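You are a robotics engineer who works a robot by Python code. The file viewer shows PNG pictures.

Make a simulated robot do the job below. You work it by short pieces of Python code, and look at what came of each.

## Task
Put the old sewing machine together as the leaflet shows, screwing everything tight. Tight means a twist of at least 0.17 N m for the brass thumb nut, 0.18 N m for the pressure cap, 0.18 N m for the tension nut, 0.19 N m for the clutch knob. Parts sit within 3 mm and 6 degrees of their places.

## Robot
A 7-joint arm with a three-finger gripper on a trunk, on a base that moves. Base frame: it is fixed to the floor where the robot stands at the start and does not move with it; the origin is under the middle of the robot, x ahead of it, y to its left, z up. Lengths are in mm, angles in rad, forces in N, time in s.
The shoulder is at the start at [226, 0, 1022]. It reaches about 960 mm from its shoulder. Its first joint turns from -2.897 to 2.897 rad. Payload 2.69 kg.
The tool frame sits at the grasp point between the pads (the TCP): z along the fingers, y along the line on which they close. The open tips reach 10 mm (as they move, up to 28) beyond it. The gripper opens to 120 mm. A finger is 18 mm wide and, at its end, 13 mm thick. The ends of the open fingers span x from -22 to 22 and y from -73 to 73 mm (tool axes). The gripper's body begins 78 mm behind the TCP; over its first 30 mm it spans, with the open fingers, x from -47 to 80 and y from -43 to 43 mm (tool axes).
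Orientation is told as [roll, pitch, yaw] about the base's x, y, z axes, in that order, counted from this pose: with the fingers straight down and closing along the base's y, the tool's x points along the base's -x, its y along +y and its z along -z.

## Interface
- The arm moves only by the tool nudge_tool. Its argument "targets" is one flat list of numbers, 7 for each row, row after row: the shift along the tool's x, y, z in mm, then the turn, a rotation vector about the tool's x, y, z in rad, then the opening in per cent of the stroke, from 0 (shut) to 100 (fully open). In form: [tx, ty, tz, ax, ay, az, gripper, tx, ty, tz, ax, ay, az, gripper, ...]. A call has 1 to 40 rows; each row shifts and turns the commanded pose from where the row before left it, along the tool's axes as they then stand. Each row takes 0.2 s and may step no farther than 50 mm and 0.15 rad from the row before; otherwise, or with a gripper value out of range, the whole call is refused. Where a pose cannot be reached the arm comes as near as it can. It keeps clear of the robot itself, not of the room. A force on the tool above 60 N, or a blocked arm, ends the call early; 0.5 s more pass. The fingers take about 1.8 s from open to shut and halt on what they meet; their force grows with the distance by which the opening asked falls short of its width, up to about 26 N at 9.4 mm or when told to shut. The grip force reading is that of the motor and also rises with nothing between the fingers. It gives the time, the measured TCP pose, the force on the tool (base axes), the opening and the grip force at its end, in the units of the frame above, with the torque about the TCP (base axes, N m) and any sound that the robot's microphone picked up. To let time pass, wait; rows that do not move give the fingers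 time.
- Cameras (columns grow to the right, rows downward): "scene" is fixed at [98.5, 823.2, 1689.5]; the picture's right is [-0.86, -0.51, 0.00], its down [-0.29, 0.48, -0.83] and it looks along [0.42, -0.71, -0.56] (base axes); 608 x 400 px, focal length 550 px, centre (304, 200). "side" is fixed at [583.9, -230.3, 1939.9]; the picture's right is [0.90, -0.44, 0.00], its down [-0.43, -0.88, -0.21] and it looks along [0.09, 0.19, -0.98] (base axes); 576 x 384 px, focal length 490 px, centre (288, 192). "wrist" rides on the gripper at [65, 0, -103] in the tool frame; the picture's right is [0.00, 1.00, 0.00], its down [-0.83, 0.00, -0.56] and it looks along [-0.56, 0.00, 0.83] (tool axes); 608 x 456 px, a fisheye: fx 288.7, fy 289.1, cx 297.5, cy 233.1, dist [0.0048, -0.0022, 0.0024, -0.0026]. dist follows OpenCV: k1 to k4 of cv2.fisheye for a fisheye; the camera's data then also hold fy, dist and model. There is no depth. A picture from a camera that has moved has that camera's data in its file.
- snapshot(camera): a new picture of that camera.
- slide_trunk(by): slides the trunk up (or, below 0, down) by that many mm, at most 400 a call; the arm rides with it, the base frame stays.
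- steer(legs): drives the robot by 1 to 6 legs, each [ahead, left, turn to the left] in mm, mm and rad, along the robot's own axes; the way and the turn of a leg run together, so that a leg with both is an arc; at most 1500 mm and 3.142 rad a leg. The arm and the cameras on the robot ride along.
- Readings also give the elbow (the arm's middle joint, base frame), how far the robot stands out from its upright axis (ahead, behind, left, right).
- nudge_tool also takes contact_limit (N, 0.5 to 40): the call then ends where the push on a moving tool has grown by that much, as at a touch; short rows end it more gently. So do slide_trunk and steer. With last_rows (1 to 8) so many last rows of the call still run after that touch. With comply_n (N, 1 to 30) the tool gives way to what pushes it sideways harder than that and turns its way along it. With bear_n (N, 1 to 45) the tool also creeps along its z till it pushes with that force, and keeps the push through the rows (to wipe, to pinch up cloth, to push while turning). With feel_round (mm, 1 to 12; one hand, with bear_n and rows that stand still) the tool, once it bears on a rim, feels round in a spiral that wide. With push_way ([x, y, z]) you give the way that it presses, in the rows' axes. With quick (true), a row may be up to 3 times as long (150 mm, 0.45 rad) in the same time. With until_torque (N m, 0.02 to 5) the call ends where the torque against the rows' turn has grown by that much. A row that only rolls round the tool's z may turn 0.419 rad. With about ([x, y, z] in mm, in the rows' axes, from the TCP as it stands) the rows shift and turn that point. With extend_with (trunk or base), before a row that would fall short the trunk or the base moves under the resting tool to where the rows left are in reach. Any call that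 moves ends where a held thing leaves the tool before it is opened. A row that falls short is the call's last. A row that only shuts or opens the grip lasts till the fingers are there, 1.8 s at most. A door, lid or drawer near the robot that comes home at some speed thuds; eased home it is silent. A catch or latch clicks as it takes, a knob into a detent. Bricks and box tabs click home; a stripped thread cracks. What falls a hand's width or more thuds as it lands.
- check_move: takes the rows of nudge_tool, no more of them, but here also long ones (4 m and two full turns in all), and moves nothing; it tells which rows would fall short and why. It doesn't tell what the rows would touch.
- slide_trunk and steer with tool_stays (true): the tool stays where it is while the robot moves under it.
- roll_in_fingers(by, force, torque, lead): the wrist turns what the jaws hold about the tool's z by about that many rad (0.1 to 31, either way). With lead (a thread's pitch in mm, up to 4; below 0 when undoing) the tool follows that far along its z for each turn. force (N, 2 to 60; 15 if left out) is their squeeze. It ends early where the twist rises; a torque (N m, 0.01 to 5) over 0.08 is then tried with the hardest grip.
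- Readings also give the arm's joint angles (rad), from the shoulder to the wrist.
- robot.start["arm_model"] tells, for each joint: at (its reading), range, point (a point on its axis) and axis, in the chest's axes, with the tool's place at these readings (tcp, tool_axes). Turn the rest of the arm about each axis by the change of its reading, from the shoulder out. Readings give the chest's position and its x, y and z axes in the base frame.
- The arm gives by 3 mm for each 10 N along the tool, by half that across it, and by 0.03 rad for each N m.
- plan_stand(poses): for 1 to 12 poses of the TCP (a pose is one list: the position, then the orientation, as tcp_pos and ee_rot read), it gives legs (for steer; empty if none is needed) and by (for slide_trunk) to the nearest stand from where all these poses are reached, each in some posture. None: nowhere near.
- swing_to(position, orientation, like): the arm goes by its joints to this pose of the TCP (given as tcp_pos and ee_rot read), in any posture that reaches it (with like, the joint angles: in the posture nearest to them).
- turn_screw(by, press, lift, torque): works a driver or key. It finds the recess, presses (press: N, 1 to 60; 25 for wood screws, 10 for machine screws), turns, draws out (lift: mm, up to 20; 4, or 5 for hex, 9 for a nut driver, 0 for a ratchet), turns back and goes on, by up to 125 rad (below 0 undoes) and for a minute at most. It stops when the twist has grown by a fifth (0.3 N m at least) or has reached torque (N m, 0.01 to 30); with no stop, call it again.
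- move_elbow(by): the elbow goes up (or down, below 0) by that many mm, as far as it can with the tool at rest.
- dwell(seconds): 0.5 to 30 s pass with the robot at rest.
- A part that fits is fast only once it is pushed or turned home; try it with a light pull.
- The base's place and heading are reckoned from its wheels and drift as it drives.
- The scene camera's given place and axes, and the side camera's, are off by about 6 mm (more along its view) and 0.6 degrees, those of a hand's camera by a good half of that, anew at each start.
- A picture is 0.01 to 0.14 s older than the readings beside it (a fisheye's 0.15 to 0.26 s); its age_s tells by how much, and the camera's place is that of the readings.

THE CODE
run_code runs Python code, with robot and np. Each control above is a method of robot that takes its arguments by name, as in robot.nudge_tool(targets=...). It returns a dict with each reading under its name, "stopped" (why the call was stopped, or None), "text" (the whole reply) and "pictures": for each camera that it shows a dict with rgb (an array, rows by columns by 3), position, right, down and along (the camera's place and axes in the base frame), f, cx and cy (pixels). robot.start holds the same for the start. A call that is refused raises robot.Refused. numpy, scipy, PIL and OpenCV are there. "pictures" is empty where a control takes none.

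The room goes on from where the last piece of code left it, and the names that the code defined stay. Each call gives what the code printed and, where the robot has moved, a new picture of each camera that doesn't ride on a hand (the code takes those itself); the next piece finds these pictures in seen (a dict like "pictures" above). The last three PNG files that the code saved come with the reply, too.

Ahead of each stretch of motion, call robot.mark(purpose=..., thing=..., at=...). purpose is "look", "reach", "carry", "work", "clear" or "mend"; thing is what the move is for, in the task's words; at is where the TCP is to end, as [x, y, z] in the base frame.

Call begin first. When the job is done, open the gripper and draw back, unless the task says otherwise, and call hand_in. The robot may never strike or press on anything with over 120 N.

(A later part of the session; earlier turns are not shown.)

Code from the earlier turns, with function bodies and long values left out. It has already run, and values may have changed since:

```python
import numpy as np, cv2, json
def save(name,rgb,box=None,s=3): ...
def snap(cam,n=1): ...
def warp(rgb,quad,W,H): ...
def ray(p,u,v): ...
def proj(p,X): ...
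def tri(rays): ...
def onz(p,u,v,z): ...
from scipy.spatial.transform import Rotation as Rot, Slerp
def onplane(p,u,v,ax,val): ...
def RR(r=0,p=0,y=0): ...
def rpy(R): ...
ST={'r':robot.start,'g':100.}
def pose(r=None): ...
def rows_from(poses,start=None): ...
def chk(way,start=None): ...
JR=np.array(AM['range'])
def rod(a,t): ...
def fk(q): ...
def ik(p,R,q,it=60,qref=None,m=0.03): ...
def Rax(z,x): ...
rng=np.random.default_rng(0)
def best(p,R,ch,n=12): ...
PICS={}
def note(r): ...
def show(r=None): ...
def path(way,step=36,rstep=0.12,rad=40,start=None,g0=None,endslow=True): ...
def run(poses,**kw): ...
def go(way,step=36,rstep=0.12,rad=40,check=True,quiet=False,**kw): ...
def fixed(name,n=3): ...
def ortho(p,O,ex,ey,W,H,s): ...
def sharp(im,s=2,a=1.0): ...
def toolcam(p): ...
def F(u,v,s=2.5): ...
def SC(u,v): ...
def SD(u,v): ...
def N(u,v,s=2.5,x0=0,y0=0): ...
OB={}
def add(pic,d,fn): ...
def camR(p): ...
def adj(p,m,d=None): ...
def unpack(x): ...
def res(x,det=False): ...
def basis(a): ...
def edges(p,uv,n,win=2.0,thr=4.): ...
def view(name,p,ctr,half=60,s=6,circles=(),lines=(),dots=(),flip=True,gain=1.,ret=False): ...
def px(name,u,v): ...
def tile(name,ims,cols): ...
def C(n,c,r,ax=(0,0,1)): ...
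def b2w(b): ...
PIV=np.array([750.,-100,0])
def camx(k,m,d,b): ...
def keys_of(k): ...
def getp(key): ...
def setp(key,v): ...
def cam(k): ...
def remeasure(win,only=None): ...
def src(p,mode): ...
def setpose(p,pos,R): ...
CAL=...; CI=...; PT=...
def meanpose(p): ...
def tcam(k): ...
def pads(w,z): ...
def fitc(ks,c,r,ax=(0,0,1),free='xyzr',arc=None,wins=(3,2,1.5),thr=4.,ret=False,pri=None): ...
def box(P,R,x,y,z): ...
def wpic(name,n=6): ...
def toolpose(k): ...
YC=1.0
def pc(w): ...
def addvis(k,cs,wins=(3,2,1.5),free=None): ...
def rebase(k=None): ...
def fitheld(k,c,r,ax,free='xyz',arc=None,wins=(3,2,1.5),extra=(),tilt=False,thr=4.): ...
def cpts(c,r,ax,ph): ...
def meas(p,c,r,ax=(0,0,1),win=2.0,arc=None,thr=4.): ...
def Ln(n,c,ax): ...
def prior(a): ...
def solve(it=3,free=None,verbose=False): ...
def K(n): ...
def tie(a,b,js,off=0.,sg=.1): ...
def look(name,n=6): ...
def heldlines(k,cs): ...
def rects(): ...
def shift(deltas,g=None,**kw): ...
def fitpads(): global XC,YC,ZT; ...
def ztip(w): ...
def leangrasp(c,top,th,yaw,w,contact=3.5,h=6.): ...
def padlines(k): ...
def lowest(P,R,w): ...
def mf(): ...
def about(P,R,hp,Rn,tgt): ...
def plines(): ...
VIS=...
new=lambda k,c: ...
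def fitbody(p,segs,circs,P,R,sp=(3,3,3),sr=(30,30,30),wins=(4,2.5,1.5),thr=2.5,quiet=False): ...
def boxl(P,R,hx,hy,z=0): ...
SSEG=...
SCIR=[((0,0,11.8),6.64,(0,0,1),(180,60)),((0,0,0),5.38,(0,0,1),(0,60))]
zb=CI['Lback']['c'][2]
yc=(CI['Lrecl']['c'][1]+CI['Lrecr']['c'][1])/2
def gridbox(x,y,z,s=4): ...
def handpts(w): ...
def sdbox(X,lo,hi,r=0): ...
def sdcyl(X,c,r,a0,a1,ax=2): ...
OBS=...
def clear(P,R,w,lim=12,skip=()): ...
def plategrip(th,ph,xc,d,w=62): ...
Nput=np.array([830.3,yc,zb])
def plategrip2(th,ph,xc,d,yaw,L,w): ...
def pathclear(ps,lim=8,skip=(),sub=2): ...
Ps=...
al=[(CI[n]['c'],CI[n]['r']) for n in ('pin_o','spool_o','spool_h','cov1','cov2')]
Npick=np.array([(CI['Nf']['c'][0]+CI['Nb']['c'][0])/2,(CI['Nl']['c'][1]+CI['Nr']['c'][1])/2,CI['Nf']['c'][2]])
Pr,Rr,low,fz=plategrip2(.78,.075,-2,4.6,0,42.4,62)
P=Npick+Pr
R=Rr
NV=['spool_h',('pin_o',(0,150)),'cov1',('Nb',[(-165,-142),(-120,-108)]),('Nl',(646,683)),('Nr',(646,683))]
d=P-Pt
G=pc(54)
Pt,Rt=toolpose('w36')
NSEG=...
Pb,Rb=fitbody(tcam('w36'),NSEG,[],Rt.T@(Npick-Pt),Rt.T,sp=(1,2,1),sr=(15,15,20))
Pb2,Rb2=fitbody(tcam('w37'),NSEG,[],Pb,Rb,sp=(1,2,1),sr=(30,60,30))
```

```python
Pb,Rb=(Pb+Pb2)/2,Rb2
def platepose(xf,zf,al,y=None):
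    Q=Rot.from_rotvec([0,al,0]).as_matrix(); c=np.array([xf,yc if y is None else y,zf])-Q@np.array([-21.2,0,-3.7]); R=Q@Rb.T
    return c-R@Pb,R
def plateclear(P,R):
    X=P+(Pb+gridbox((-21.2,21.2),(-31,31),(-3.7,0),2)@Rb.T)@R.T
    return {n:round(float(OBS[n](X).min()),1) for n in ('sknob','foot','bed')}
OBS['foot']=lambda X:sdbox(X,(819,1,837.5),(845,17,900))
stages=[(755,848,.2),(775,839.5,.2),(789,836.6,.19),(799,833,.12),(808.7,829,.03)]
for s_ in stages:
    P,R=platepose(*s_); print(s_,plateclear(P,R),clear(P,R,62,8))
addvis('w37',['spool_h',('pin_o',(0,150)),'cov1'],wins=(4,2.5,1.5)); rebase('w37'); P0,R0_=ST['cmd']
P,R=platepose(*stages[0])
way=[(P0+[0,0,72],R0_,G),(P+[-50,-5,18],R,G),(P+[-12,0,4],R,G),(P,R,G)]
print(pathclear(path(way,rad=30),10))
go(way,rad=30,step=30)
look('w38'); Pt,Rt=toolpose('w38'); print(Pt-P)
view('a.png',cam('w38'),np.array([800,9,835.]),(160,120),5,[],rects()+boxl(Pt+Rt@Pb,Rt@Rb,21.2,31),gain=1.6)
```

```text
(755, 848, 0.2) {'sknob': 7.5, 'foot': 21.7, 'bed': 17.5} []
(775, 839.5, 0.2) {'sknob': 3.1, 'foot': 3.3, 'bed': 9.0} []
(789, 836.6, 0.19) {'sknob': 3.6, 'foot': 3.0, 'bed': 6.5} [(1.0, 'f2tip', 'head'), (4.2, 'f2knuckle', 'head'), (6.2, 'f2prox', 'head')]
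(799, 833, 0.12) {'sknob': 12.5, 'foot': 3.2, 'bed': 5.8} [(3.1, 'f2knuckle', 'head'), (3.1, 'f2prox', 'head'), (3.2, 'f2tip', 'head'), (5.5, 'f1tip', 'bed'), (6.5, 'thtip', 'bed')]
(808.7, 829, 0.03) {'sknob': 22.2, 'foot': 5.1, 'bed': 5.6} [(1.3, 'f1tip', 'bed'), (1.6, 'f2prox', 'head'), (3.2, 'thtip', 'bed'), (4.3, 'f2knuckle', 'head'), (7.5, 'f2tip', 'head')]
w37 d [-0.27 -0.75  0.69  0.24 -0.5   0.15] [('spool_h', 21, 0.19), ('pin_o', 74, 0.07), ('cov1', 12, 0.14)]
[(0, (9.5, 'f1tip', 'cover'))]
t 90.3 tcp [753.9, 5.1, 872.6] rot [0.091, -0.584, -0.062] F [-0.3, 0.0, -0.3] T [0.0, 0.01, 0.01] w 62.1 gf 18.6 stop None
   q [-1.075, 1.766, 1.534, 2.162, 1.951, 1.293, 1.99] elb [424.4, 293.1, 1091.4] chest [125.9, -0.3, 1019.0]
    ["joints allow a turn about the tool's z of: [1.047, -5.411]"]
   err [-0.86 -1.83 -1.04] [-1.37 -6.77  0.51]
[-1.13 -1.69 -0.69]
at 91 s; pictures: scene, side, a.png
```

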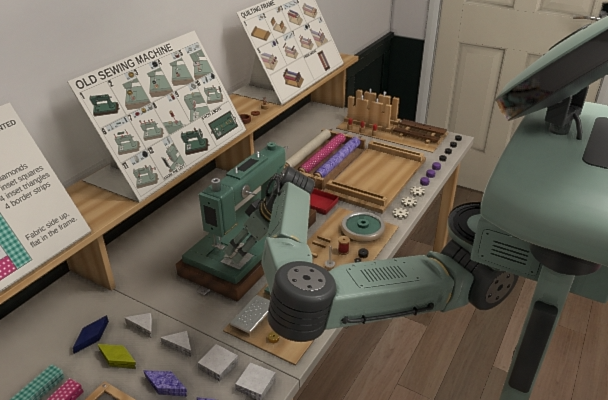

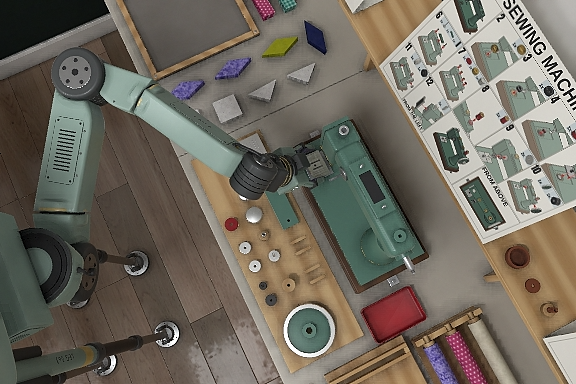

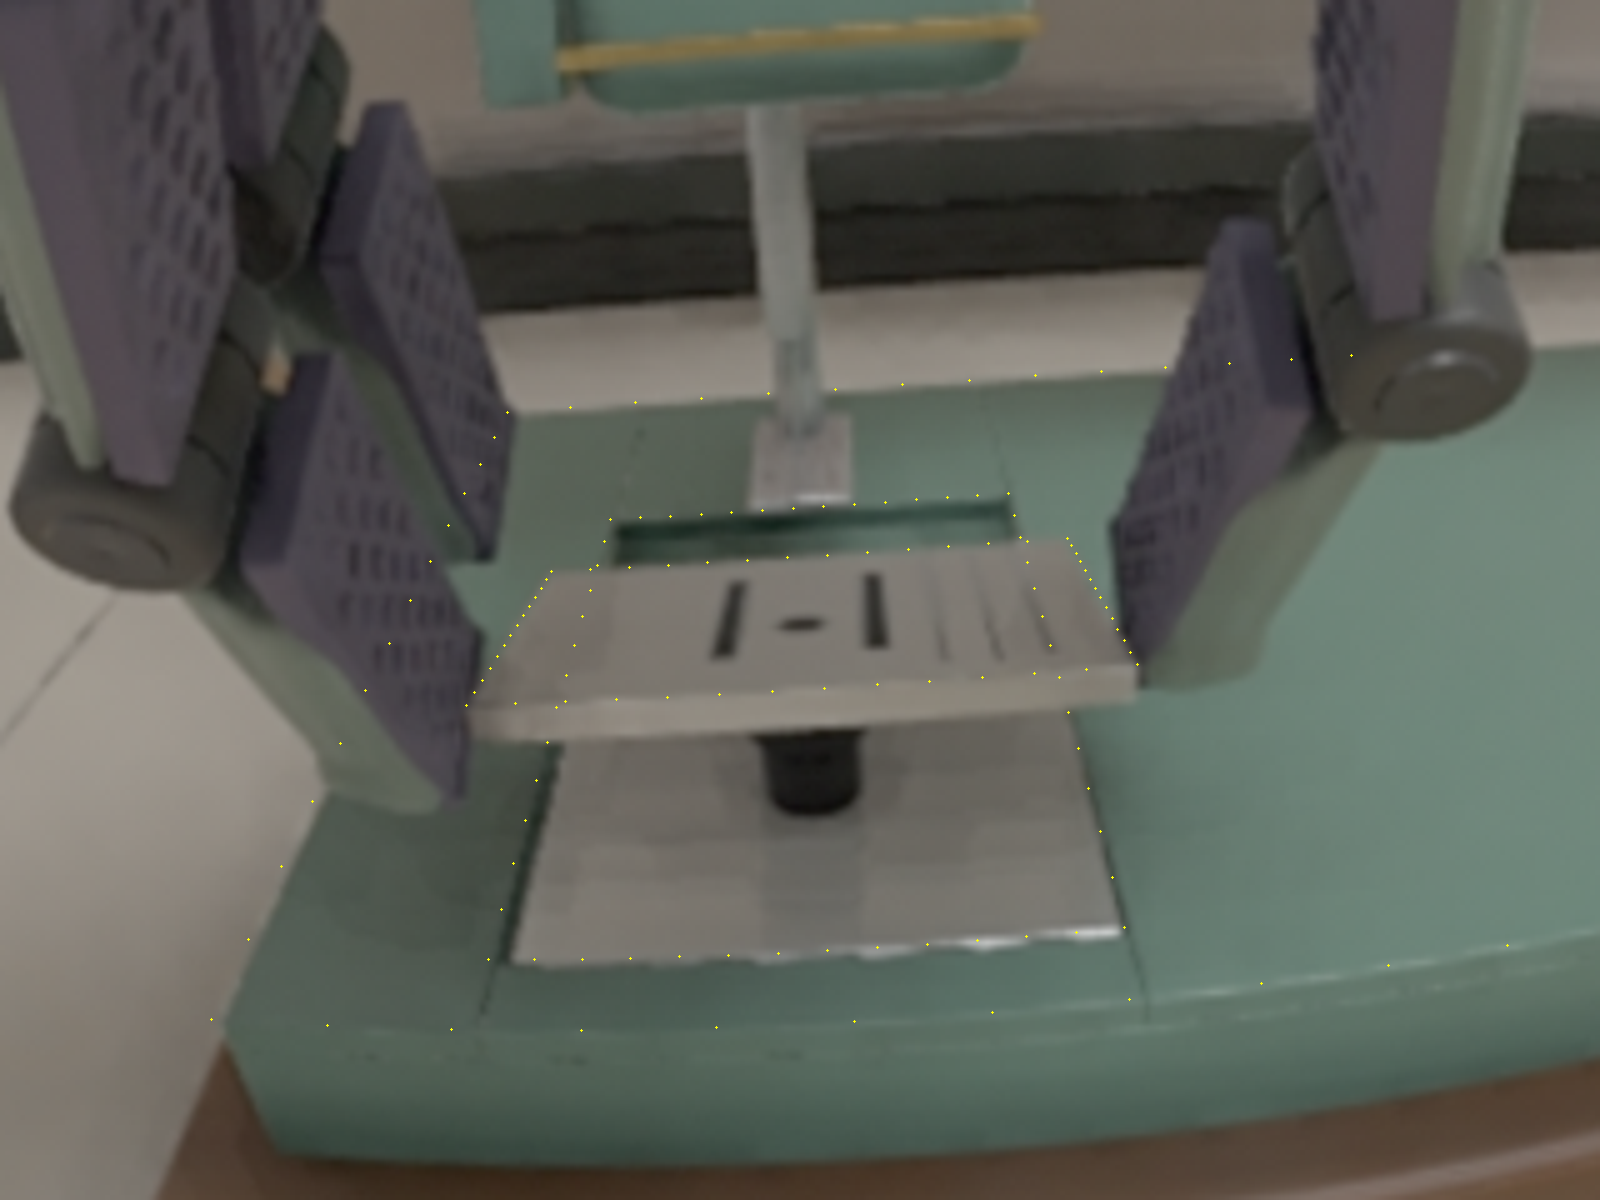

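```python
add('w38',{'recbl':(615,522),'recbr':(1010,499),'footl':(747,505),'footr':(854,499),'goldl':(557,61),'goldr':(1039,26),'recfl':(497,964),'recfr':(1128,934),'bedc':(222,1025)},lambda u,v:px('a.png',u,v))
frame38=px('a.png',490,106); headb38=px('a.png',800,102)
solve(5,lambda a:a==('d','w38'))
addvis('w38',[('Lleft',(745,765)),('Lback',[(16,62),(-52,-3)]),('Lrecb',[(22,37),(-21,-3)]),('Lrecb2',[(22,37),(-21,-3)])],wins=(2.5,1.5))
sd=solve(3); fitpads(); print(CAL['d']['w38'],sd[('d','w38')])
q=cam('w38'); print('frame corner',[onplane(q,*frame38,0,x) for x in (794,796,798)],'head bottom',onplane(q,*headb38,0,797))
print({n:PT[n] for n in ('footl','footr','goldl','goldr','recbl','recbr')}); print({n:CI[n]['c'] for n in ('Lrecl','Lrecr','Lrecb','Lrecf')})
Pb,Rb=fitbody(tcam('w38'),NSEG[:4]+[((21.2,-28,0),(21.2,28,0)),((-21.2,-28,-3.7),(-21.2,28,-3.7))],[],Pb,Rb,sp=(.6,1,.6),sr=(10,10,15))
Pt,Rt=toolpose('w38'); print('front bottom',Pt+Rt@(Pb+Rb@[-21.2,0,-3.7]),Rot.from_matrix(Rt@Rb).as_rotvec())
Ps,Rs=fitbody(q,[SSEG[0],((-26,-31,0),(5,-31,0)),((-26,31,0),(0,31,0))],SCIR[1:],Ps+[0,1,.3],np.eye(3),sp=(2,2,.3),sr=(3,3,30)); print(Ps)
```

```text
w38 d [-0.05  0.4   1.3   0.46  1.77 -0.05] [('Lleft', 13, 0.11), ('Lback', 47, 0.15), ('Lrecb', 20, 0.2), ('Lrecb2', 20, 0.16)]
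pads [-0.8   0.01 26.    1.59] rms 0.35
[-0.04  0.46  1.16  0.39  1.6   0.05] [0.34 0.34 0.3  1.29 1.1  1.51]
frame corner [array([794.  ,  36.92, 900.31]), array([796.  ,  37.41, 900.01]), array([798. ,  37.9, 899.7])] head bottom [797.     4.25 897.23]
{'footl': array([817.54,  15.65, 840.5 ]), 'footr': array([819.33,   1.63, 840.07]), 'goldl': array([792.  ,  28.77, 904.7 ]), 'goldr': array([794.9 , -21.32, 904.14]), 'recbl': array([853.49,  40.8 , 821.76]), 'recbr': array([853.43, -23.18, 821.76])}
{'Lrecl': array([  0.  ,  41.03, 821.85]), 'Lrecr': array([  0.  , -23.34, 821.84]), 'Lrecb': array([853.49,   0.  , 821.76]), 'Lrecf': array([751.23,   0.  , 821.74])}
  body shift [-0.12 -0.    0.25] turn mrad [-0.01 -0.35  5.15] res [(20, 0.01), (7, 0.04), (7, -0.05), (9, 0.02), (40, -0.02), (40, 0.02)]
front bottom [754.13   7.44 848.14] [-0.    0.19  0.01]
  body shift [-0.09  0.66  0.08] turn mrad [-0.13 -0.53 -4.7 ] res [(40, -0.05), (17, -0.01), (15, -0.04), (7, -0.01)]
[779.13   8.25 822.15]
at 91 s; pictures: none, as the robot has not moved
```

```python
OBS['head']=lambda X:np.minimum(sdbox(X,(793.5,-21,897),(853,29,1009),3),sdbox(X,(794.5,28,900),(852,37.6,1006)))
yc=(CI['Lrecl']['c'][1]+CI['Lrecr']['c'][1])/2
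rebase('w38')
way=[(*platepose(*s_[:3],yc+s_[3]),G) for s_ in [(775,839.6,.19,1),(789,836.8,.18,1.2),(799,833.2,.11,.8),(809,829.6,.03,0)]]
ps=path(way,step=5,rstep=.03,rad=3)
print([(min(plateclear(p_[0],p_[1]).values()),clear(p_[0],p_[1],62,3)[:1]) for p_ in ps])
r=run(ps,contact_limit=3.5); show(r)
look('w39'); print(mf()); Pt,Rt=toolpose('w39'); print(Pt-way[-1][0])
view('a.png',cam('w39'),np.array([815,9,830.]),(160,120),5,[],rects()+boxl(Pt+Rt@Pb,Rt@Rb,21.2,31)+boxl(Ps,Rs,28.15,31),gain=1.7)
```

```text
[(7.1, []), (6.3, []), (5.3, []), (4.4, []), (2.9, []), (2.6, []), (2.4, []), (2.6, [(2.2, 'f2tip', 'head')]), (2.5, [(3.0, 'f2tip', 'head')]), (2.7, []), (3.1, []), (3.7, []), (4.2, [(2.5, 'f1tip', 'bed')]), (4.5, [(2.0, 'f1tip', 'bed')])]
t 94.1 tcp [804.5, 6.7, 853.8] rot [0.108, -0.743, -0.084] F [-0.5, -0.1, -0.7] T [0.01, 0.0, 0.0] w 62.1 gf 18.4 stop None
   q [-1.037, 1.703, 1.62, 2.103, 2.206, 1.197, 1.941] elb [438.3, 289.6, 1063.4] chest [125.5, 1.0, 1017.2]
    ["joints allow a turn about the tool's z of: [1.396, -5.76]"]
[ 0.13 -0.08 -0.79]
[-0.04 -0.16 -0.92]
at 95 s; pictures: scene, side, a.png
```

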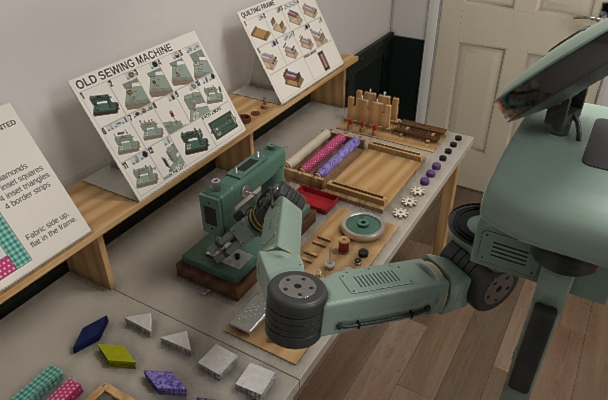

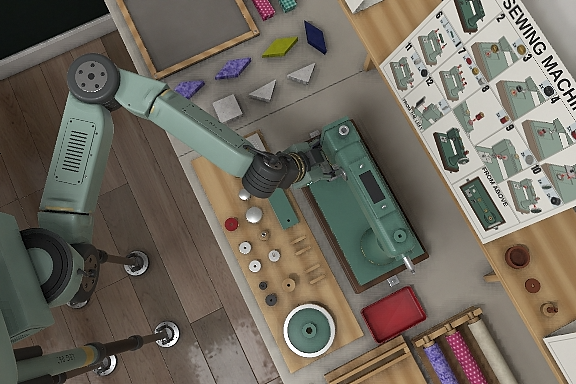

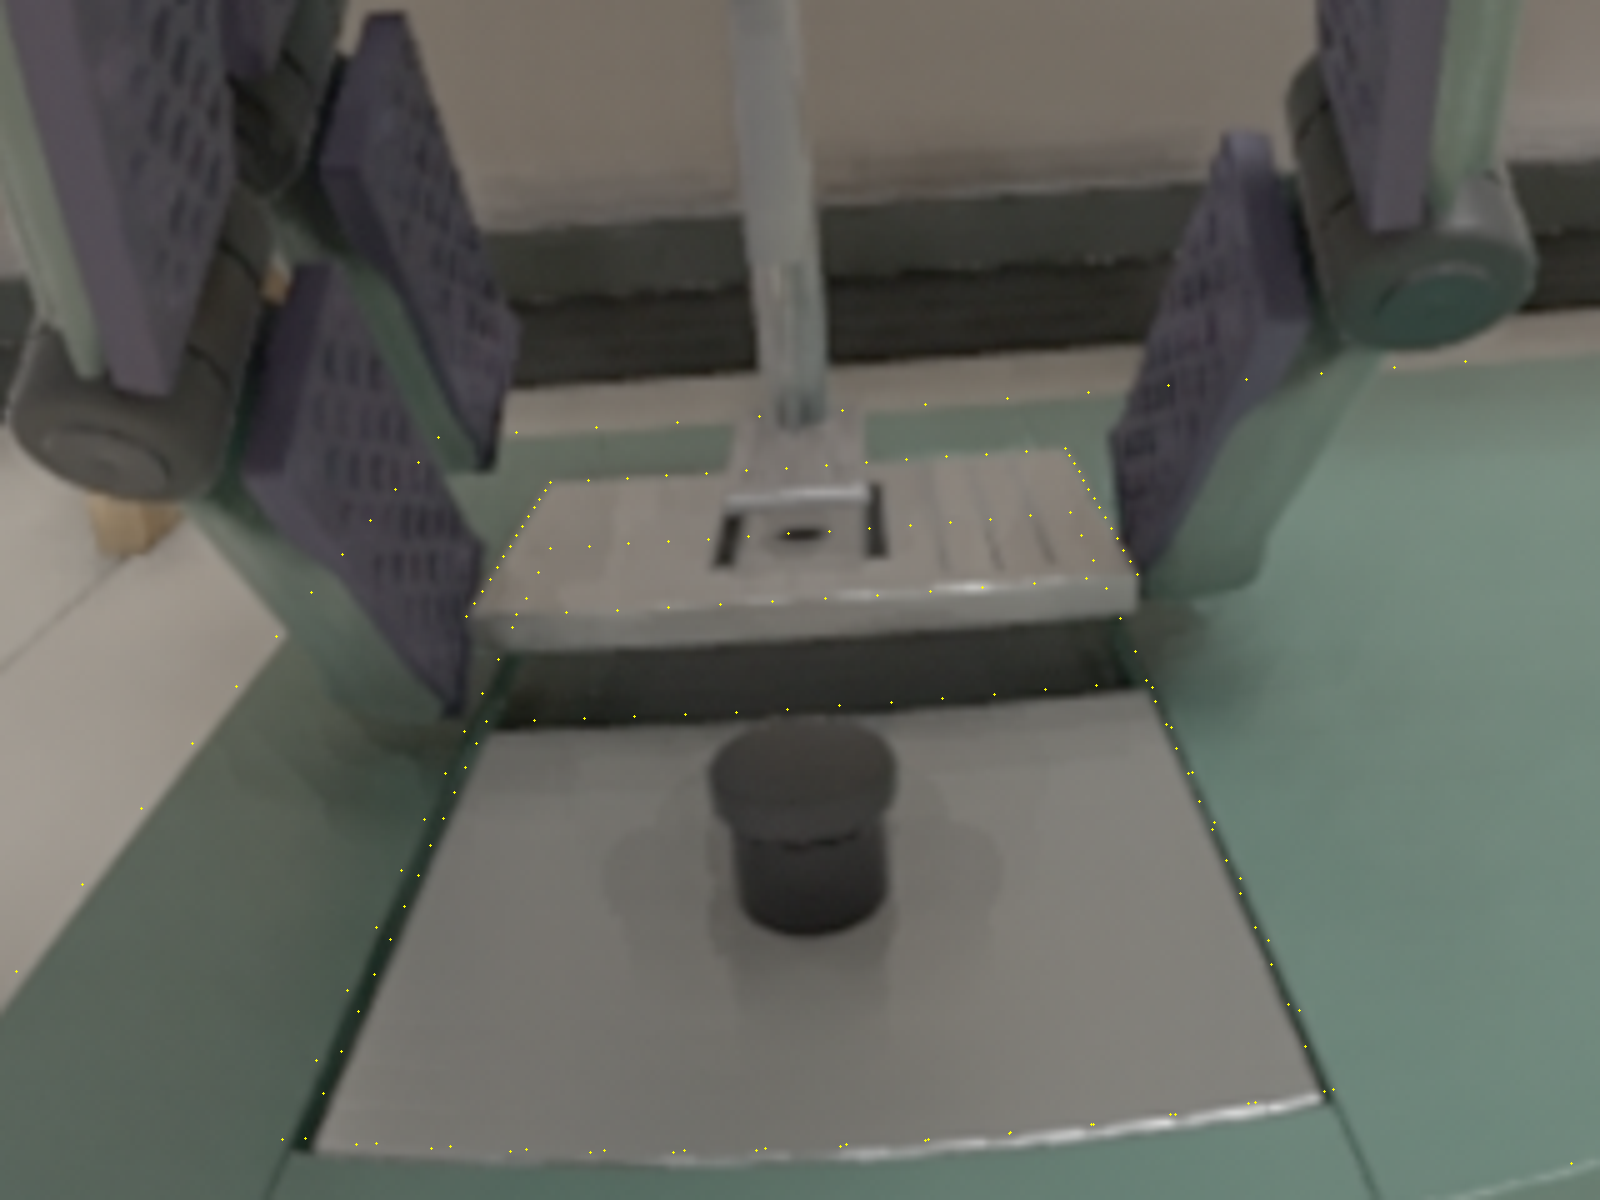

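```python
add('w39',{'recfl':(293,1149),'recfr':(1334,1100),'footl':(723,497),'footr':(870,488)},lambda u,v:px('a.png',u,v))
Ln('Sb2',Ps+[28.1,0,0],1); C('knob2b',Ps,5.38); C('knob2',Ps+[0,0,11.8],6.64)
solve(5,lambda a:a==('d','w39'))
addvis('w39',[('Lleft',(775,805)),('Lback',[(18,55),(-40,-8),(-130,-95)]),('Sb2',[(18,38),(-21,0)]),('knob2b',(0,70))],wins=(3,2,1.5))
Pt,Rt=toolpose('w39'); q=cam('w39')
Pb,Rb=fitbody(tcam('w39'),[((21.2,-28,0),(21.2,-10,0)),((21.2,12,0),(21.2,28,0)),NSEG[2],NSEG[3],((-21.2,-28,-3.7),(-21.2,28,-3.7))],[],Pb,Rb,sp=(.5,1,.5),sr=(8,8,10))
fb=Pt+Rt@(Pb+Rb@[-21.2,0,-3.7]); print('front bottom',fb,Rot.from_matrix(Rt@Rb).as_rotvec()*1000,'centre y',(Pt+Rt@Pb)[1],yc,clear(Pt,Rt,62,6))
Ps2,Rs2=fitbody(q,[SSEG[0],((-26,-31,0),(26,-31,0)),((-26,31,0),(26,31,0)),((28.1,-28,0),(28.1,-10,0)),((28.1,10,0),(28.1,28,0))],SCIR[1:],Ps,np.eye(3),sp=(2,2,.3),sr=(3,3,30)); print(Ps2)
view('a.png',cam('w39'),np.array([800,9,826.]),(135,90),6,[],rects()+boxl(Pt+Rt@Pb,Rt@Rb,21.2,31,-3.7),gain=1.7)
```

```text
w39 d [0.52 0.1  1.06 0.53 1.63 0.36] [('Lleft', 21, 0.03), ('Lback', 60, 0.16), ('Sb2', 43, 0.15), ('knob2b', 13, 0.05)]
  body shift [-0.09  0.06  0.18] turn mrad [-4.04 -2.07 -2.97] res [(15, 0.18), (13, -0.04), (7, 0.04), (9, -0.01), (40, -0.01)]
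front bottom [809.5    8.98 829.42] [-1.92 32.76 -8.04] centre y 8.81806045880937 8.845025952467132 [(2.1, 'f1tip', 'bed'), (2.1, 'f2prox', 'head'), (3.7, 'thtip', 'bed'), (5.1, 'f2knuckle', 'head')]
  body shift [ 0.53  0.08 -0.37] turn mrad [ 0.18 -0.28 -2.51] res [(40, 0.14), (40, -0.06), (40, 0.01), (19, 0.04), (18, 0.05), (11, 0.05)]
[779.66   8.33 821.78]
at 95 s; pictures: a.png
```

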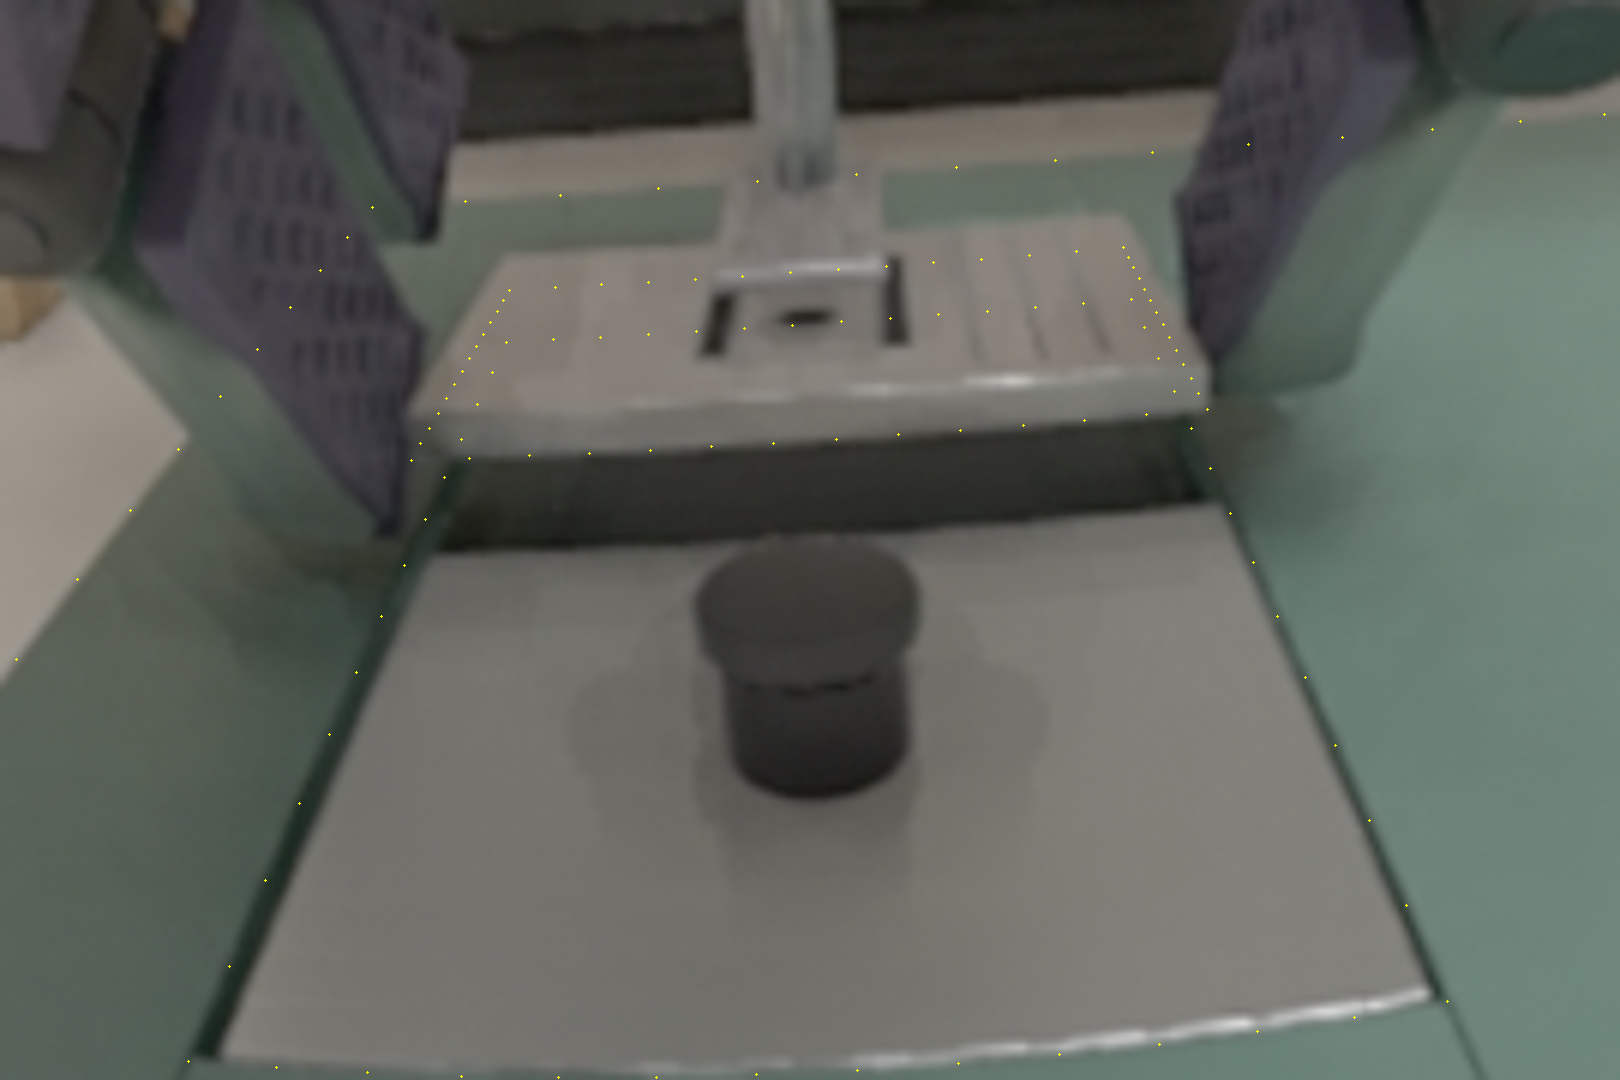

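```python
rebase('w39')
shift([(.2,0,-.8),(0,0,-.8)],contact_limit=3)
shift([(0,0,0,G),(0,0,0,pc(69)),(0,0,0,pc(69))])
look('w40'); print(mf())
view('a.png',cam('w40'),np.array([800,9,826.]),(135,90),6,[],rects(),gain=1.7)
```

```text
t 95.3 tcp [805.6, 6.6, 851.8] rot [0.108, -0.743, -0.084] F [-0.9, -0.8, -0.5] T [-0.02, 0.0, 0.0] w 62.1 gf 19.0 stop None
   q [-1.035, 1.702, 1.623, 2.1, 2.208, 1.194, 1.943] elb [439.0, 286.1, 1061.8] chest [125.5, 1.0, 1017.2]
    ["joints allow a turn about the tool's z of: [1.396, -5.76]"]
t 96.6 tcp [805.5, 6.6, 851.8] rot [0.108, -0.743, -0.084] F [1.0, 0.1, -1.0] T [0.0, -0.01, 0.02] w 69.2 gf 0.1 stop None
   q [-1.035, 1.702, 1.623, 2.1, 2.208, 1.194, 1.943] elb [439.0, 286.1, 1061.8] chest [125.4, 1.0, 1017.2]
    ['mean force: [-0.02, 0.15, -0.41]', "joints allow a turn about the tool's z of: [1.396, -5.76]"]
[ 0.18 -0.2   0.25]
at 97 s; pictures: scene, side, a.png
```

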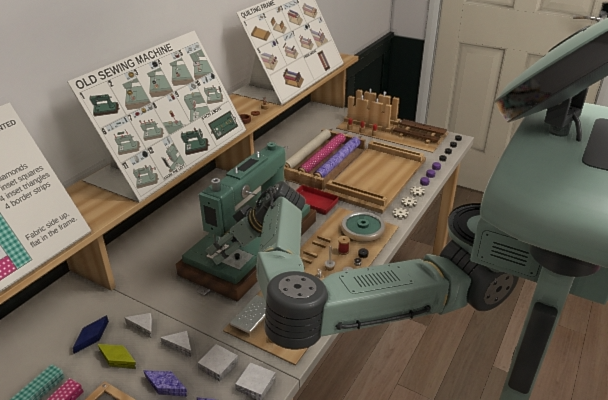

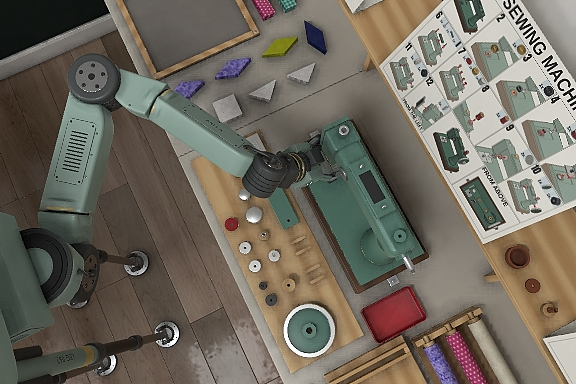

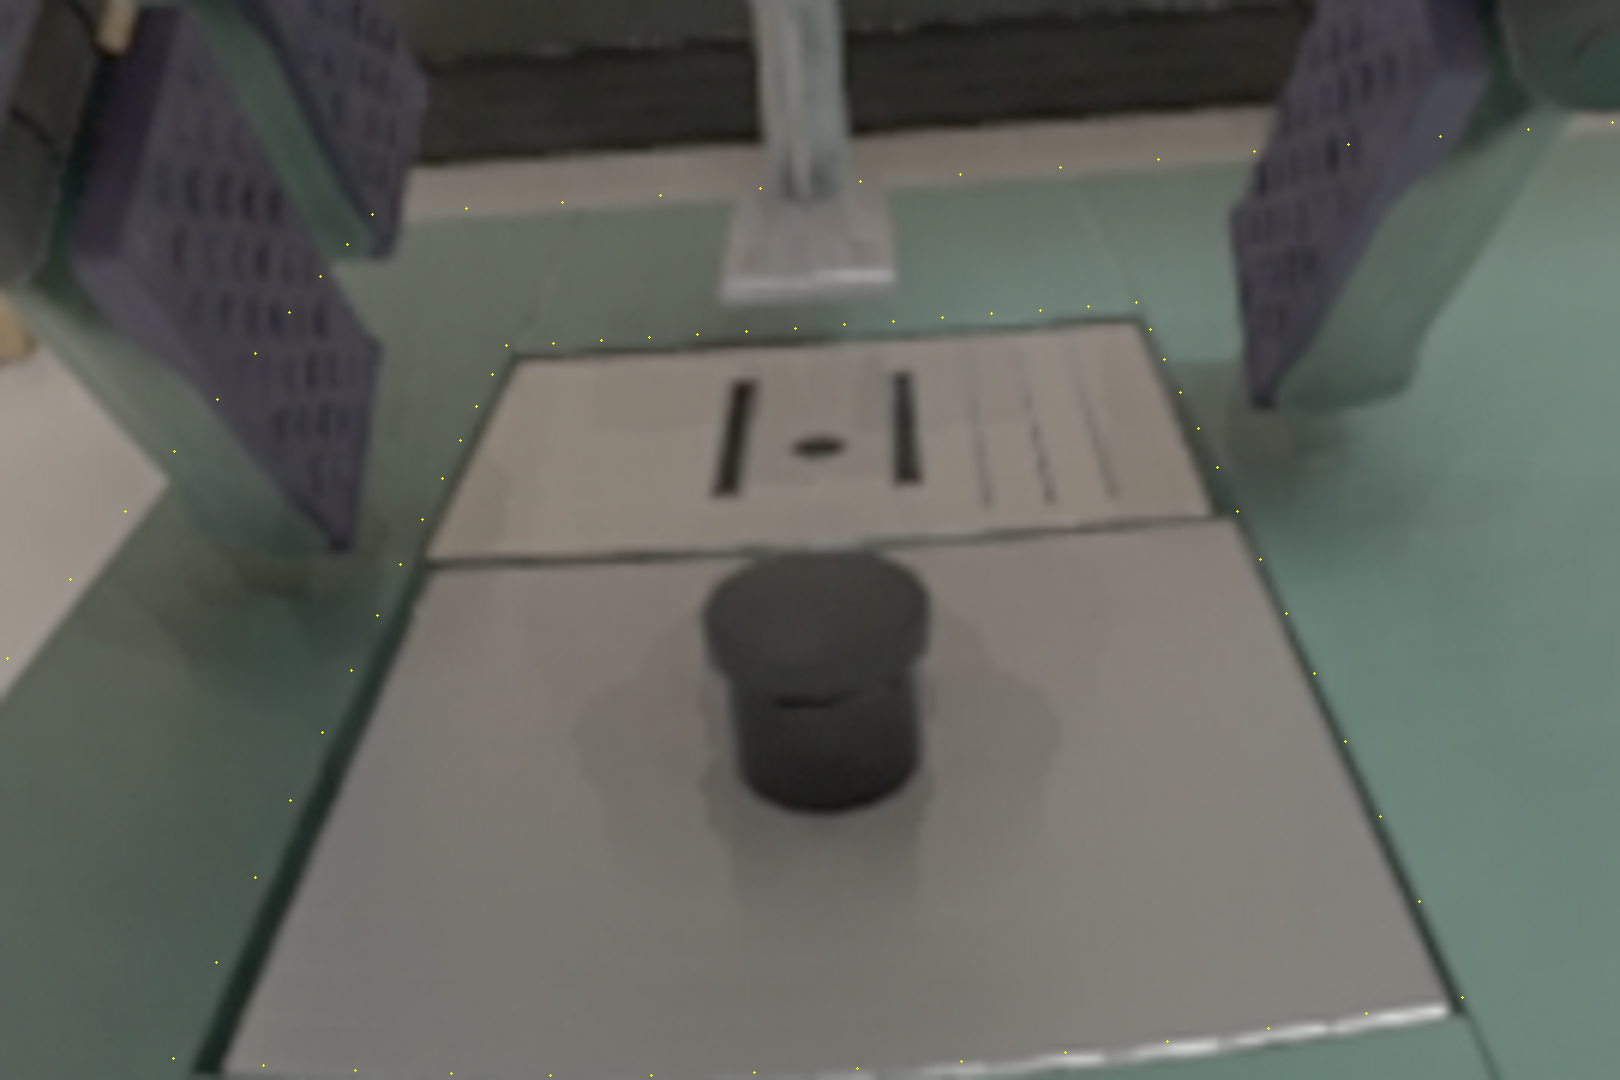

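```python
addvis('w40',[('Lleft',(775,795)),('Lback',[(18,55),(-45,-8)]),('Sb2',[(20,38),(-21,-3)]),('knob2b',(0,70))],wins=(4,2.5,1.5))
Pn,Rn=fitbody(cam('w40'),[((21.2,-28,0),(21.2,28,0)),((-18,-31,0),(19,-31,0)),((-18,31,0),(19,31,0))],[],[830.4,yc,zb-.4],np.eye(3),sp=(2,2,2),sr=(20,20,30)); print(Pn,zb)
print({n:PT[n] for n in ('pbush','stud1','stud2','spoolhole','tstud','tdisc')})
need={'felt':((536,-17,803),RR(0,0,0.6)),'nutA':((589,139,797),RR(0,0,1.2)),'pin':((596,-131,803),RR(0,0,0.6)),'spool':((596,-207,812),RR(0,0,0.6)),
 'spring top':((823,5,1090),RR(0,0,.6)),'felt top':((823,-224,1112),RR(0,0,.6)),'spool top':((823,-224,1122),RR(0,0,.6)),'cover top':((823,-117,1075),RR(0,0,1.57))}
def best(p,R,ch,n=8,q_=None):
    out=[]
    for i in range(n):
        qs=np.array(q_ if q_ is not None else [-.6,1.8,1.5,1.6,1.5,1.6,1.2])+(rng.normal(0,.35,7) if i else 0)
        q,e=ik(np.array(p)-ch,R,np.clip(qs,JR[:,0]+.1,JR[:,1]-.1),50)
        if e<1e-3: out.append((np.min(np.minimum(q-JR[:,0],JR[:,1]-q)),q))
    return max(out,key=lambda a:a[0]) if out else None
for bx,by in [(15,-130),(30,-130),(40,-160)]:
    print(bx,by)
    for k,(p,R) in need.items():
        b=best(p,R,np.array([125+bx,by,1030.])); print('  ',k,None if b is None else (round(b[0],2),b[1]))
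print(ST['r']['trunk travel left (down, up)'],ST['r']['robot x, y, heading'])
```

```text
w40 d [ 0.16  0.38  1.43  1.53  0.9  -0.17] [('Lleft', 15, 0.02), ('Lback', 44, 0.16), ('Sb2', 38, 0.44), ('knob2b', 13, 0.03)]
  body shift [-0.16  0.33 -0.03] turn mrad [  4.02  -2.31 -14.88] res [(40, -0.05), (15, -0.04), (15, -0.0)]
[830.24   9.17 821.68] 822.1141053532314
{'pbush': array([ 822.84,    5.06, 1030.46]), 'stud1': array([ 822.17,  -72.34, 1025.09]), 'stud2': array([ 822.72, -162.32, 1024.66]), 'spoolhole': array([ 823.23, -224.47, 1018.26]), 'tstud': array([762.57, -61.75, 972.58]), 'tdisc': array([794.01, -62.76, 972.39])}
15 -130
   felt (np.float64(0.14), array([-1.57,  1.88,  1.66,  2.43,  1.43,  1.28,  1.72]))
   nutA (np.float64(0.46), array([-1.67,  1.6 ,  1.59,  2.03,  1.55,  1.54,  1.59]))
   pin (np.float64(0.26), array([-1.15,  1.67,  1.59,  2.31,  1.51,  1.49,  1.39]))
   spool (np.float64(0.29), array([-0.93,  1.77,  1.61,  2.28,  1.44,  1.41,  1.2 ]))
   spring top (np.float64(0.1), array([-0.78,  2.04,  1.47,  0.99,  1.22,  1.9 ,  2.25]))
   felt top (np.float64(0.07), array([-0.39,  2.07,  1.45,  0.97,  1.21,  1.94,  1.87]))
   spool top (np.float64(0.05), array([-0.37,  2.08,  1.45,  0.93,  1.2 ,  1.96,  1.88]))
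   cover top (np.float64(0.13), array([-0.65,  2.04,  1.46,  1.12,  1.18,  1.86,  1.01]))
30 -130
   felt (np.float64(0.09), array([-1.62,  1.74,  1.6 ,  2.47,  1.49,  1.42,  1.7 ]))
   nutA (np.float64(0.46), array([-1.71,  1.6 ,  1.58,  2.07,  1.55,  1.55,  1.59]))
   pin (np.float64(0.21), array([-1.18,  1.64,  1.57,  2.35,  1.53,  1.53,  1.36]))
   spool (np.float64(0.24), array([-0.94,  1.68,  1.56,  2.33,  1.49,  1.5 ,  1.16]))
   spring top (np.float64(0.1), array([-0.84,  2.03,  1.42,  1.08,  1.22,  1.91,  2.2 ]))
   felt top (np.float64(0.05), array([-0.45,  2.11,  1.49,  1.06,  1.12,  1.89,  1.83]))
   spool top (np.float64(0.06), array([-0.43,  2.09,  1.42,  1.02,  1.18,  1.95,  1.83]))
   cover top (np.float64(0.11), array([-0.69,  1.99,  1.36,  1.2 ,  1.24,  1.9 ,  0.96]))
40 -160
   felt (np.float64(0.1), array([-1.72,  1.58,  1.54,  2.46,  1.55,  1.58,  1.8 ]))
   nutA (np.float64(0.48), array([-1.76,  1.68,  1.64,  2.03,  1.5 ,  1.46,  1.68]))
   pin (np.float64(0.18), array([-1.27,  1.81,  1.64,  2.38,  1.45,  1.35,  1.45]))
   spool (np.float64(0.19), array([-1.05,  1.69,  1.56,  2.37,  1.48,  1.49,  1.22]))
   spring top (np.float64(0.11), array([-0.9 ,  2.05,  1.44,  1.09,  1.19,  1.89,  2.26]))
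   felt top (np.float64(0.04), array([-0.53,  2.03,  1.32,  1.13,  1.23,  1.97,  1.81]))
   spool top (np.float64(0.07), array([-0.53,  2.09,  1.4 ,  1.1 ,  1.15,  1.94,  1.84]))
   cover top (np.float64(0.11), array([-0.77,  1.99,  1.35,  1.25,  1.23,  1.9 ,  0.99]))
[-597.0, 16.0] [-1.8, -1.4, -0.002]
at 97 s; pictures: none, as the robot has not moved
```

```python
import inspect
for k,v in CI.items(): print(k,v)
for k,v in PT.items(): print(k,v,list(OB.get(k,{}).keys()))
print(list(PICS.keys()))
print(PIV,XC,YC,ZT)
fixed('f41')
save('a.png',PICS['f41_scene']['rgb'],s=2.5); save('b.png',PICS['f41_side']['rgb'],s=2.5); save('c.png',PICS['w40']['rgb'][::-1,::-1],s=2.5)
```

```text
race_o {'c': array([534.98, 150.52, 781.01]), 'r': 21.39837399988412, 'ax': array([0., 0., 1.])}
race_i {'c': array([534.9 , 150.53, 781.05]), 'r': 17.045427942411465, 'ax': array([0., 0., 1.])}
case_o {'c': array([548.03,  88.41, 780.45]), 'r': 15.720995581845715, 'ax': array([0., 0., 1.])}
bob_o {'c': array([539.58,  43.39, 778.72]), 'r': 10.267813678216909, 'ax': array([0., 0., 1.])}
bob_h {'c': array([539.58,  43.54, 778.8 ]), 'r': 3.0353682027839715, 'ax': array([0., 0., 1.])}
nutA_h {'c': array([589.41, 138.89, 777.99]), 'r': 2.568609565813236, 'ax': array([0., 0., 1.])}
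nutB_h {'c': array([606.24,  91.59, 777.99]), 'r': 2.5966848864752916, 'ax': array([0., 0., 1.])}
nutA_o {'c': array([589.4 , 138.86, 777.99]), 'r': 12.262029545111375, 'ax': array([0., 0., 1.])}
nutB_o {'c': array([606.23,  91.58, 778.  ]), 'r': 12.253382902988267, 'ax': array([0., 0., 1.])}
cov1 {'c': array([664.02,  18.82, 783.87]), 'r': 3.1891342949772388, 'ax': array([0., 0., 1.])}
cov2 {'c': array([664.25, -71.16, 783.81]), 'r': 3.061466620372367, 'ax': array([0., 0., 1.])}
well {'c': array([780.17,   8.81, 817.96]), 'r': 22.244323203478988, 'ax': array([0., 0., 1.])}
hub_h {'c': array([ 593.48, -318.31,  793.95]), 'r': 7.287018602712751, 'ax': array([0., 0., 1.])}
hub_o {'c': array([ 593.47, -318.29,  793.9 ]), 'r': 15.93515712289228, 'ax': array([0., 0., 1.])}
spool_o {'c': array([ 596.44, -207.57,  807.19]), 'r': 14.961754534788007, 'ax': array([0., 0., 1.])}
spool_h {'c': array([ 596.47, -207.55,  807.07]), 'r': 3.6711482257268284, 'ax': array([0., 0., 1.])}
disc1 {'c': array([543.23, -83.61, 780.21]), 'r': 14.16596796825845, 'ax': array([0., 0., 1.])}
disc2 {'c': array([ 545.49, -132.9 ,  780.2 ]), 'r': 14.140428293024023, 'ax': array([0., 0., 1.])}
felt {'c': array([537.38, -18.07, 780.11]), 'r': 15.914917010387118, 'ax': array([0., 0., 1.])}
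tnut {'c': array([ 542.86, -217.61,  777.33]), 'r': 14, 'ax': array([0., 0., 1.])}
tspr {'c': array([ 542.41, -180.94,  778.24]), 'r': 9.231708013841851, 'ax': array([0., 0., 1.])}
case_i {'c': array([548.03,  88.56, 780.59]), 'r': 11.616022704842676, 'ax': array([0., 0., 1.])}
Lback {'c': array([905.33,   0.  , 821.78]), 'r': 0.0, 'ax': 1}
Lleft {'c': array([  0.  ,  68.91, 821.71]), 'r': 0.0, 'ax': 0}
Lrecb {'c': array([853.49,   0.  , 821.76]), 'r': 0.0, 'ax': 1}
Lrecb2 {'c': array([853.5,   0. , 818.3]), 'r': 0.0, 'ax': 1}
Lrecr {'c': array([  0.  , -23.34, 821.84]), 'r': 0.0, 'ax': 0}
Lrecf {'c': array([751.23,   0.  , 821.74]), 'r': 0.0, 'ax': 1}
Lrecl {'c': array([  0.  ,  41.03, 821.85]), 'r': 0.0, 'ax': 0}
case_b {'c': array([548.01,  88.41, 768.67]), 'r': 15.730078293079123, 'ax': array([0., 0., 1.])}
bob_b {'c': array([539.54,  43.38, 768.19]), 'r': 10.291446247807928, 'ax': array([0., 0., 1.])}
nutB_b {'c': array([606.25,  91.59, 767.33]), 'r': 12.231686636239639, 'ax': array([0., 0., 1.])}
race_b {'c': array([534.96, 150.52, 768.35]), 'r': 21.393857936721766, 'ax': array([0., 0., 1.])}
knob {'c': array([ 664.32, -211.38,  791.44]), 'r': 6.630637982075931, 'ax': array([0., 0., 1.])}
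knob_b {'c': array([ 664.32, -211.37,  779.73]), 'r': 5.372357744706155, 'ax': array([0., 0., 1.])}
Sf {'c': array([636.12,   0.  , 779.71]), 'r': 0.0, 'ax': 1}
Sb {'c': array([692.23,   0.  , 779.68]), 'r': 0.0, 'ax': 1}
Sl {'c': array([   0.  , -180.41,  779.71]), 'r': 0.0, 'ax': 0}
Sr {'c': array([   0.  , -242.31,  779.69]), 'r': 0.0, 'ax': 0}
Nf {'c': array([642.91,   0.  , 779.8 ]), 'r': 0.0, 'ax': 1}
Nb {'c': array([685.19,   0.  , 779.86]), 'r': 0.0, 'ax': 1}
Nl {'c': array([   0.  , -105.31,  779.72]), 'r': 0.0, 'ax': 0}
Nr {'c': array([   0.  , -167.21,  779.82]), 'r': 0.0, 'ax': 0}
pin_o {'c': array([ 596.36, -131.18,  781.87]), 'r': 13.054035574643732, 'ax': array([0., 0., 1.])}
rim_i {'c': array([ 593.25, -318.59,  788.73]), 'r': 49.0, 'ax': array([0., 0., 1.])}
Sb2 {'c': array([807.23,   8.25, 822.15]), 'r': 0.0, 'ax': 1}
knob2b {'c': array([779.13,   8.25, 822.15]), 'r': 5.38, 'ax': array([0., 0., 1.])}
knob2 {'c': array([779.13,   8.25, 833.95]), 'r': 6.64, 'ax': array([0., 0., 1.])}
race [533.06 152.34 778.42] []
case [545.93  89.83 779.57] []
bobbin [539.55  43.43 778.7 ] ['0_scene', '0_side', 'w1', 'w5']
felt [537.34 -18.07 780.11] ['0_scene', '0_side', 'w1']
disc1 [543.2  -83.6  780.21] ['0_scene', '0_side', 'w1']
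disc2 [ 545.46 -132.91  780.19] ['0_scene', '0_side', 'w1']
nutA [589.38 138.96 778.02] ['0_scene', '0_side', 'w5', 'w6']
nutB [606.25  91.59 778.  ] ['0_scene', '0_side', 'w1', 'w5', 'w6']
cap [595.1   34.15 785.62] []
clutch [594.37 -21.14 776.97] []
pspring [595.98 -78.01 800.8 ] ['0_scene', '0_side', 'w27', 'w1']
spool [ 596.47 -207.51  807.07] ['0_scene', '0_side', 'w1', 'w0', 'w27']
wheel [ 593.46 -318.3   793.89] ['0_scene', '0_side', 'w1', 'w0', 'w27']
slideknob [ 664.62 -211.59  789.88] []
coverh1 [664.06  18.85 783.92] ['0_scene', '0_side', 'w1', 'w4', 'w5', 'w27']
coverh2 [664.27 -71.17 783.82] ['0_scene', '0_side', 'w1', 'w4', 'w5', 'w27']
well [777.92  10.38 816.32] []
pbush [ 822.84    5.06 1030.46] ['0_scene', '0_side']
stud1 [ 822.17  -72.34 1025.09] ['0_scene', '0_side']
stud2 [ 822.72 -162.32 1024.66] ['0_scene', '0_side']
spoolhole [ 823.23 -224.47 1018.26] ['0_scene', '0_side']
boardc1 [702.51 171.14 761.65] ['0_scene', '0_side']
boardc2 [ 514.17 -385.09  766.36] ['0_scene', '0_side', 'w1', 'w0']
bedc [741.21  68.37 821.75] ['0_scene', '0_side', 'w4', 'w10', 'w27', 'w31', 'w38']
bedc2 [ 740.74 -280.76  821.77] ['0_scene', '0_side']
tstud [762.57 -61.75 972.58] ['0_scene', '0_side']
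tdisc [794.01 -62.76 972.39] ['0_scene', '0_side']
goldl [792.    28.77 904.7 ] ['0_scene', 'w4', 'w5', 'w9', 'w10', 'w38']
goldr [794.9  -21.32 904.14] ['0_scene', 'w4', 'w5', 'w10', 'w38']
bedbl [905.27  68.85 821.78] ['0_scene', 'w4', 'w5', 'w9', 'w10', 'w11']
tnut [ 544.45 -218.95  777.93] ['0_scene', 'w1', 'w0']
tspr [ 542.36 -180.95  778.23] ['0_scene', 'w1']
nhole [ 660.96 -136.29  779.83] ['0_scene', '0_side', 'w4', 'w27']
recfr [751.48 -23.26 821.79] ['0_scene', 'w4', 'w5', 'w9', 'w10', 'w11', 'w31', 'w38', 'w39']
boardc3 [ 701.77 -385.85  766.46] ['0_side', 'w1', 'w0']
recbl [853.49  40.8  821.76] ['w4', 'w5', 'w9', 'w10', 'w11', 'w38']
recbr [853.43 -23.18 821.76] ['w4', 'w5', 'w38']
cv1 [689.72  35.15 770.81] []
cv2 [682.87 -86.23 780.41] []
cv3 [639.7  -81.41 785.56] []
cv4 [640.87  34.92 781.98] []
leafBL [969.25 111.24 981.81] ['w2', 'w3', '0_scene', '0_side']
leafBR [ 969.78 -311.13  984.63] ['w2', '0_scene', '0_side']
leafTL [1116.69  111.06 1245.25] ['w3', '0_scene']
leafTR [1116.22 -307.24 1246.57] ['w3', '0_scene']
recfl [751.48  40.77 821.83] ['w9', 'w4', 'w5', 'w10', 'w11', 'w31', 'w38', 'w39']
footl [817.54  15.65 840.5 ] ['w9', 'w4', 'w10', 'w11', 'w31', 'w38', 'w39']
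footr [819.33   1.63 840.07] ['w9', 'w4', 'w5', 'w10', 'w11', 'w31', 'w38', 'w39']
pintop [ 596.23 -131.24  835.88] ['w27', 'w1', '0_scene']
['0_scene', '0_side', 'w0', 'w1', '1_scene', '1_side', 'w2', '2_scene', '2_side', 'w3', '3_scene', '3_side', 'w4', '4_scene', '4_side', 'w5', '5_scene', '5_side', 'w6', '6_scene', '6_side', 'w7', 'w8', 'w9', '9_scene', '9_side', 'w10', 'w11', 'w12', 'w13', 'w14', 'w15', 'w16', 'w17', 'w18', 'w19', 'w20', 'w21', 'w22', 'w23', 'w24', 'w25', 'w26', 'w27', 'w28', 'w29', 'w30', 'w31', 'w32', 'w33', '33_scene', '33_side', 'w34', 'w35', 'w36', 'w37', 'w38', 'w39', 'w40']
[ 750. -100.    0.] -0.800602860911444 0.008436176035350093 25.9970838540119
at 97 s; pictures: a.png, b.png, c.png
```

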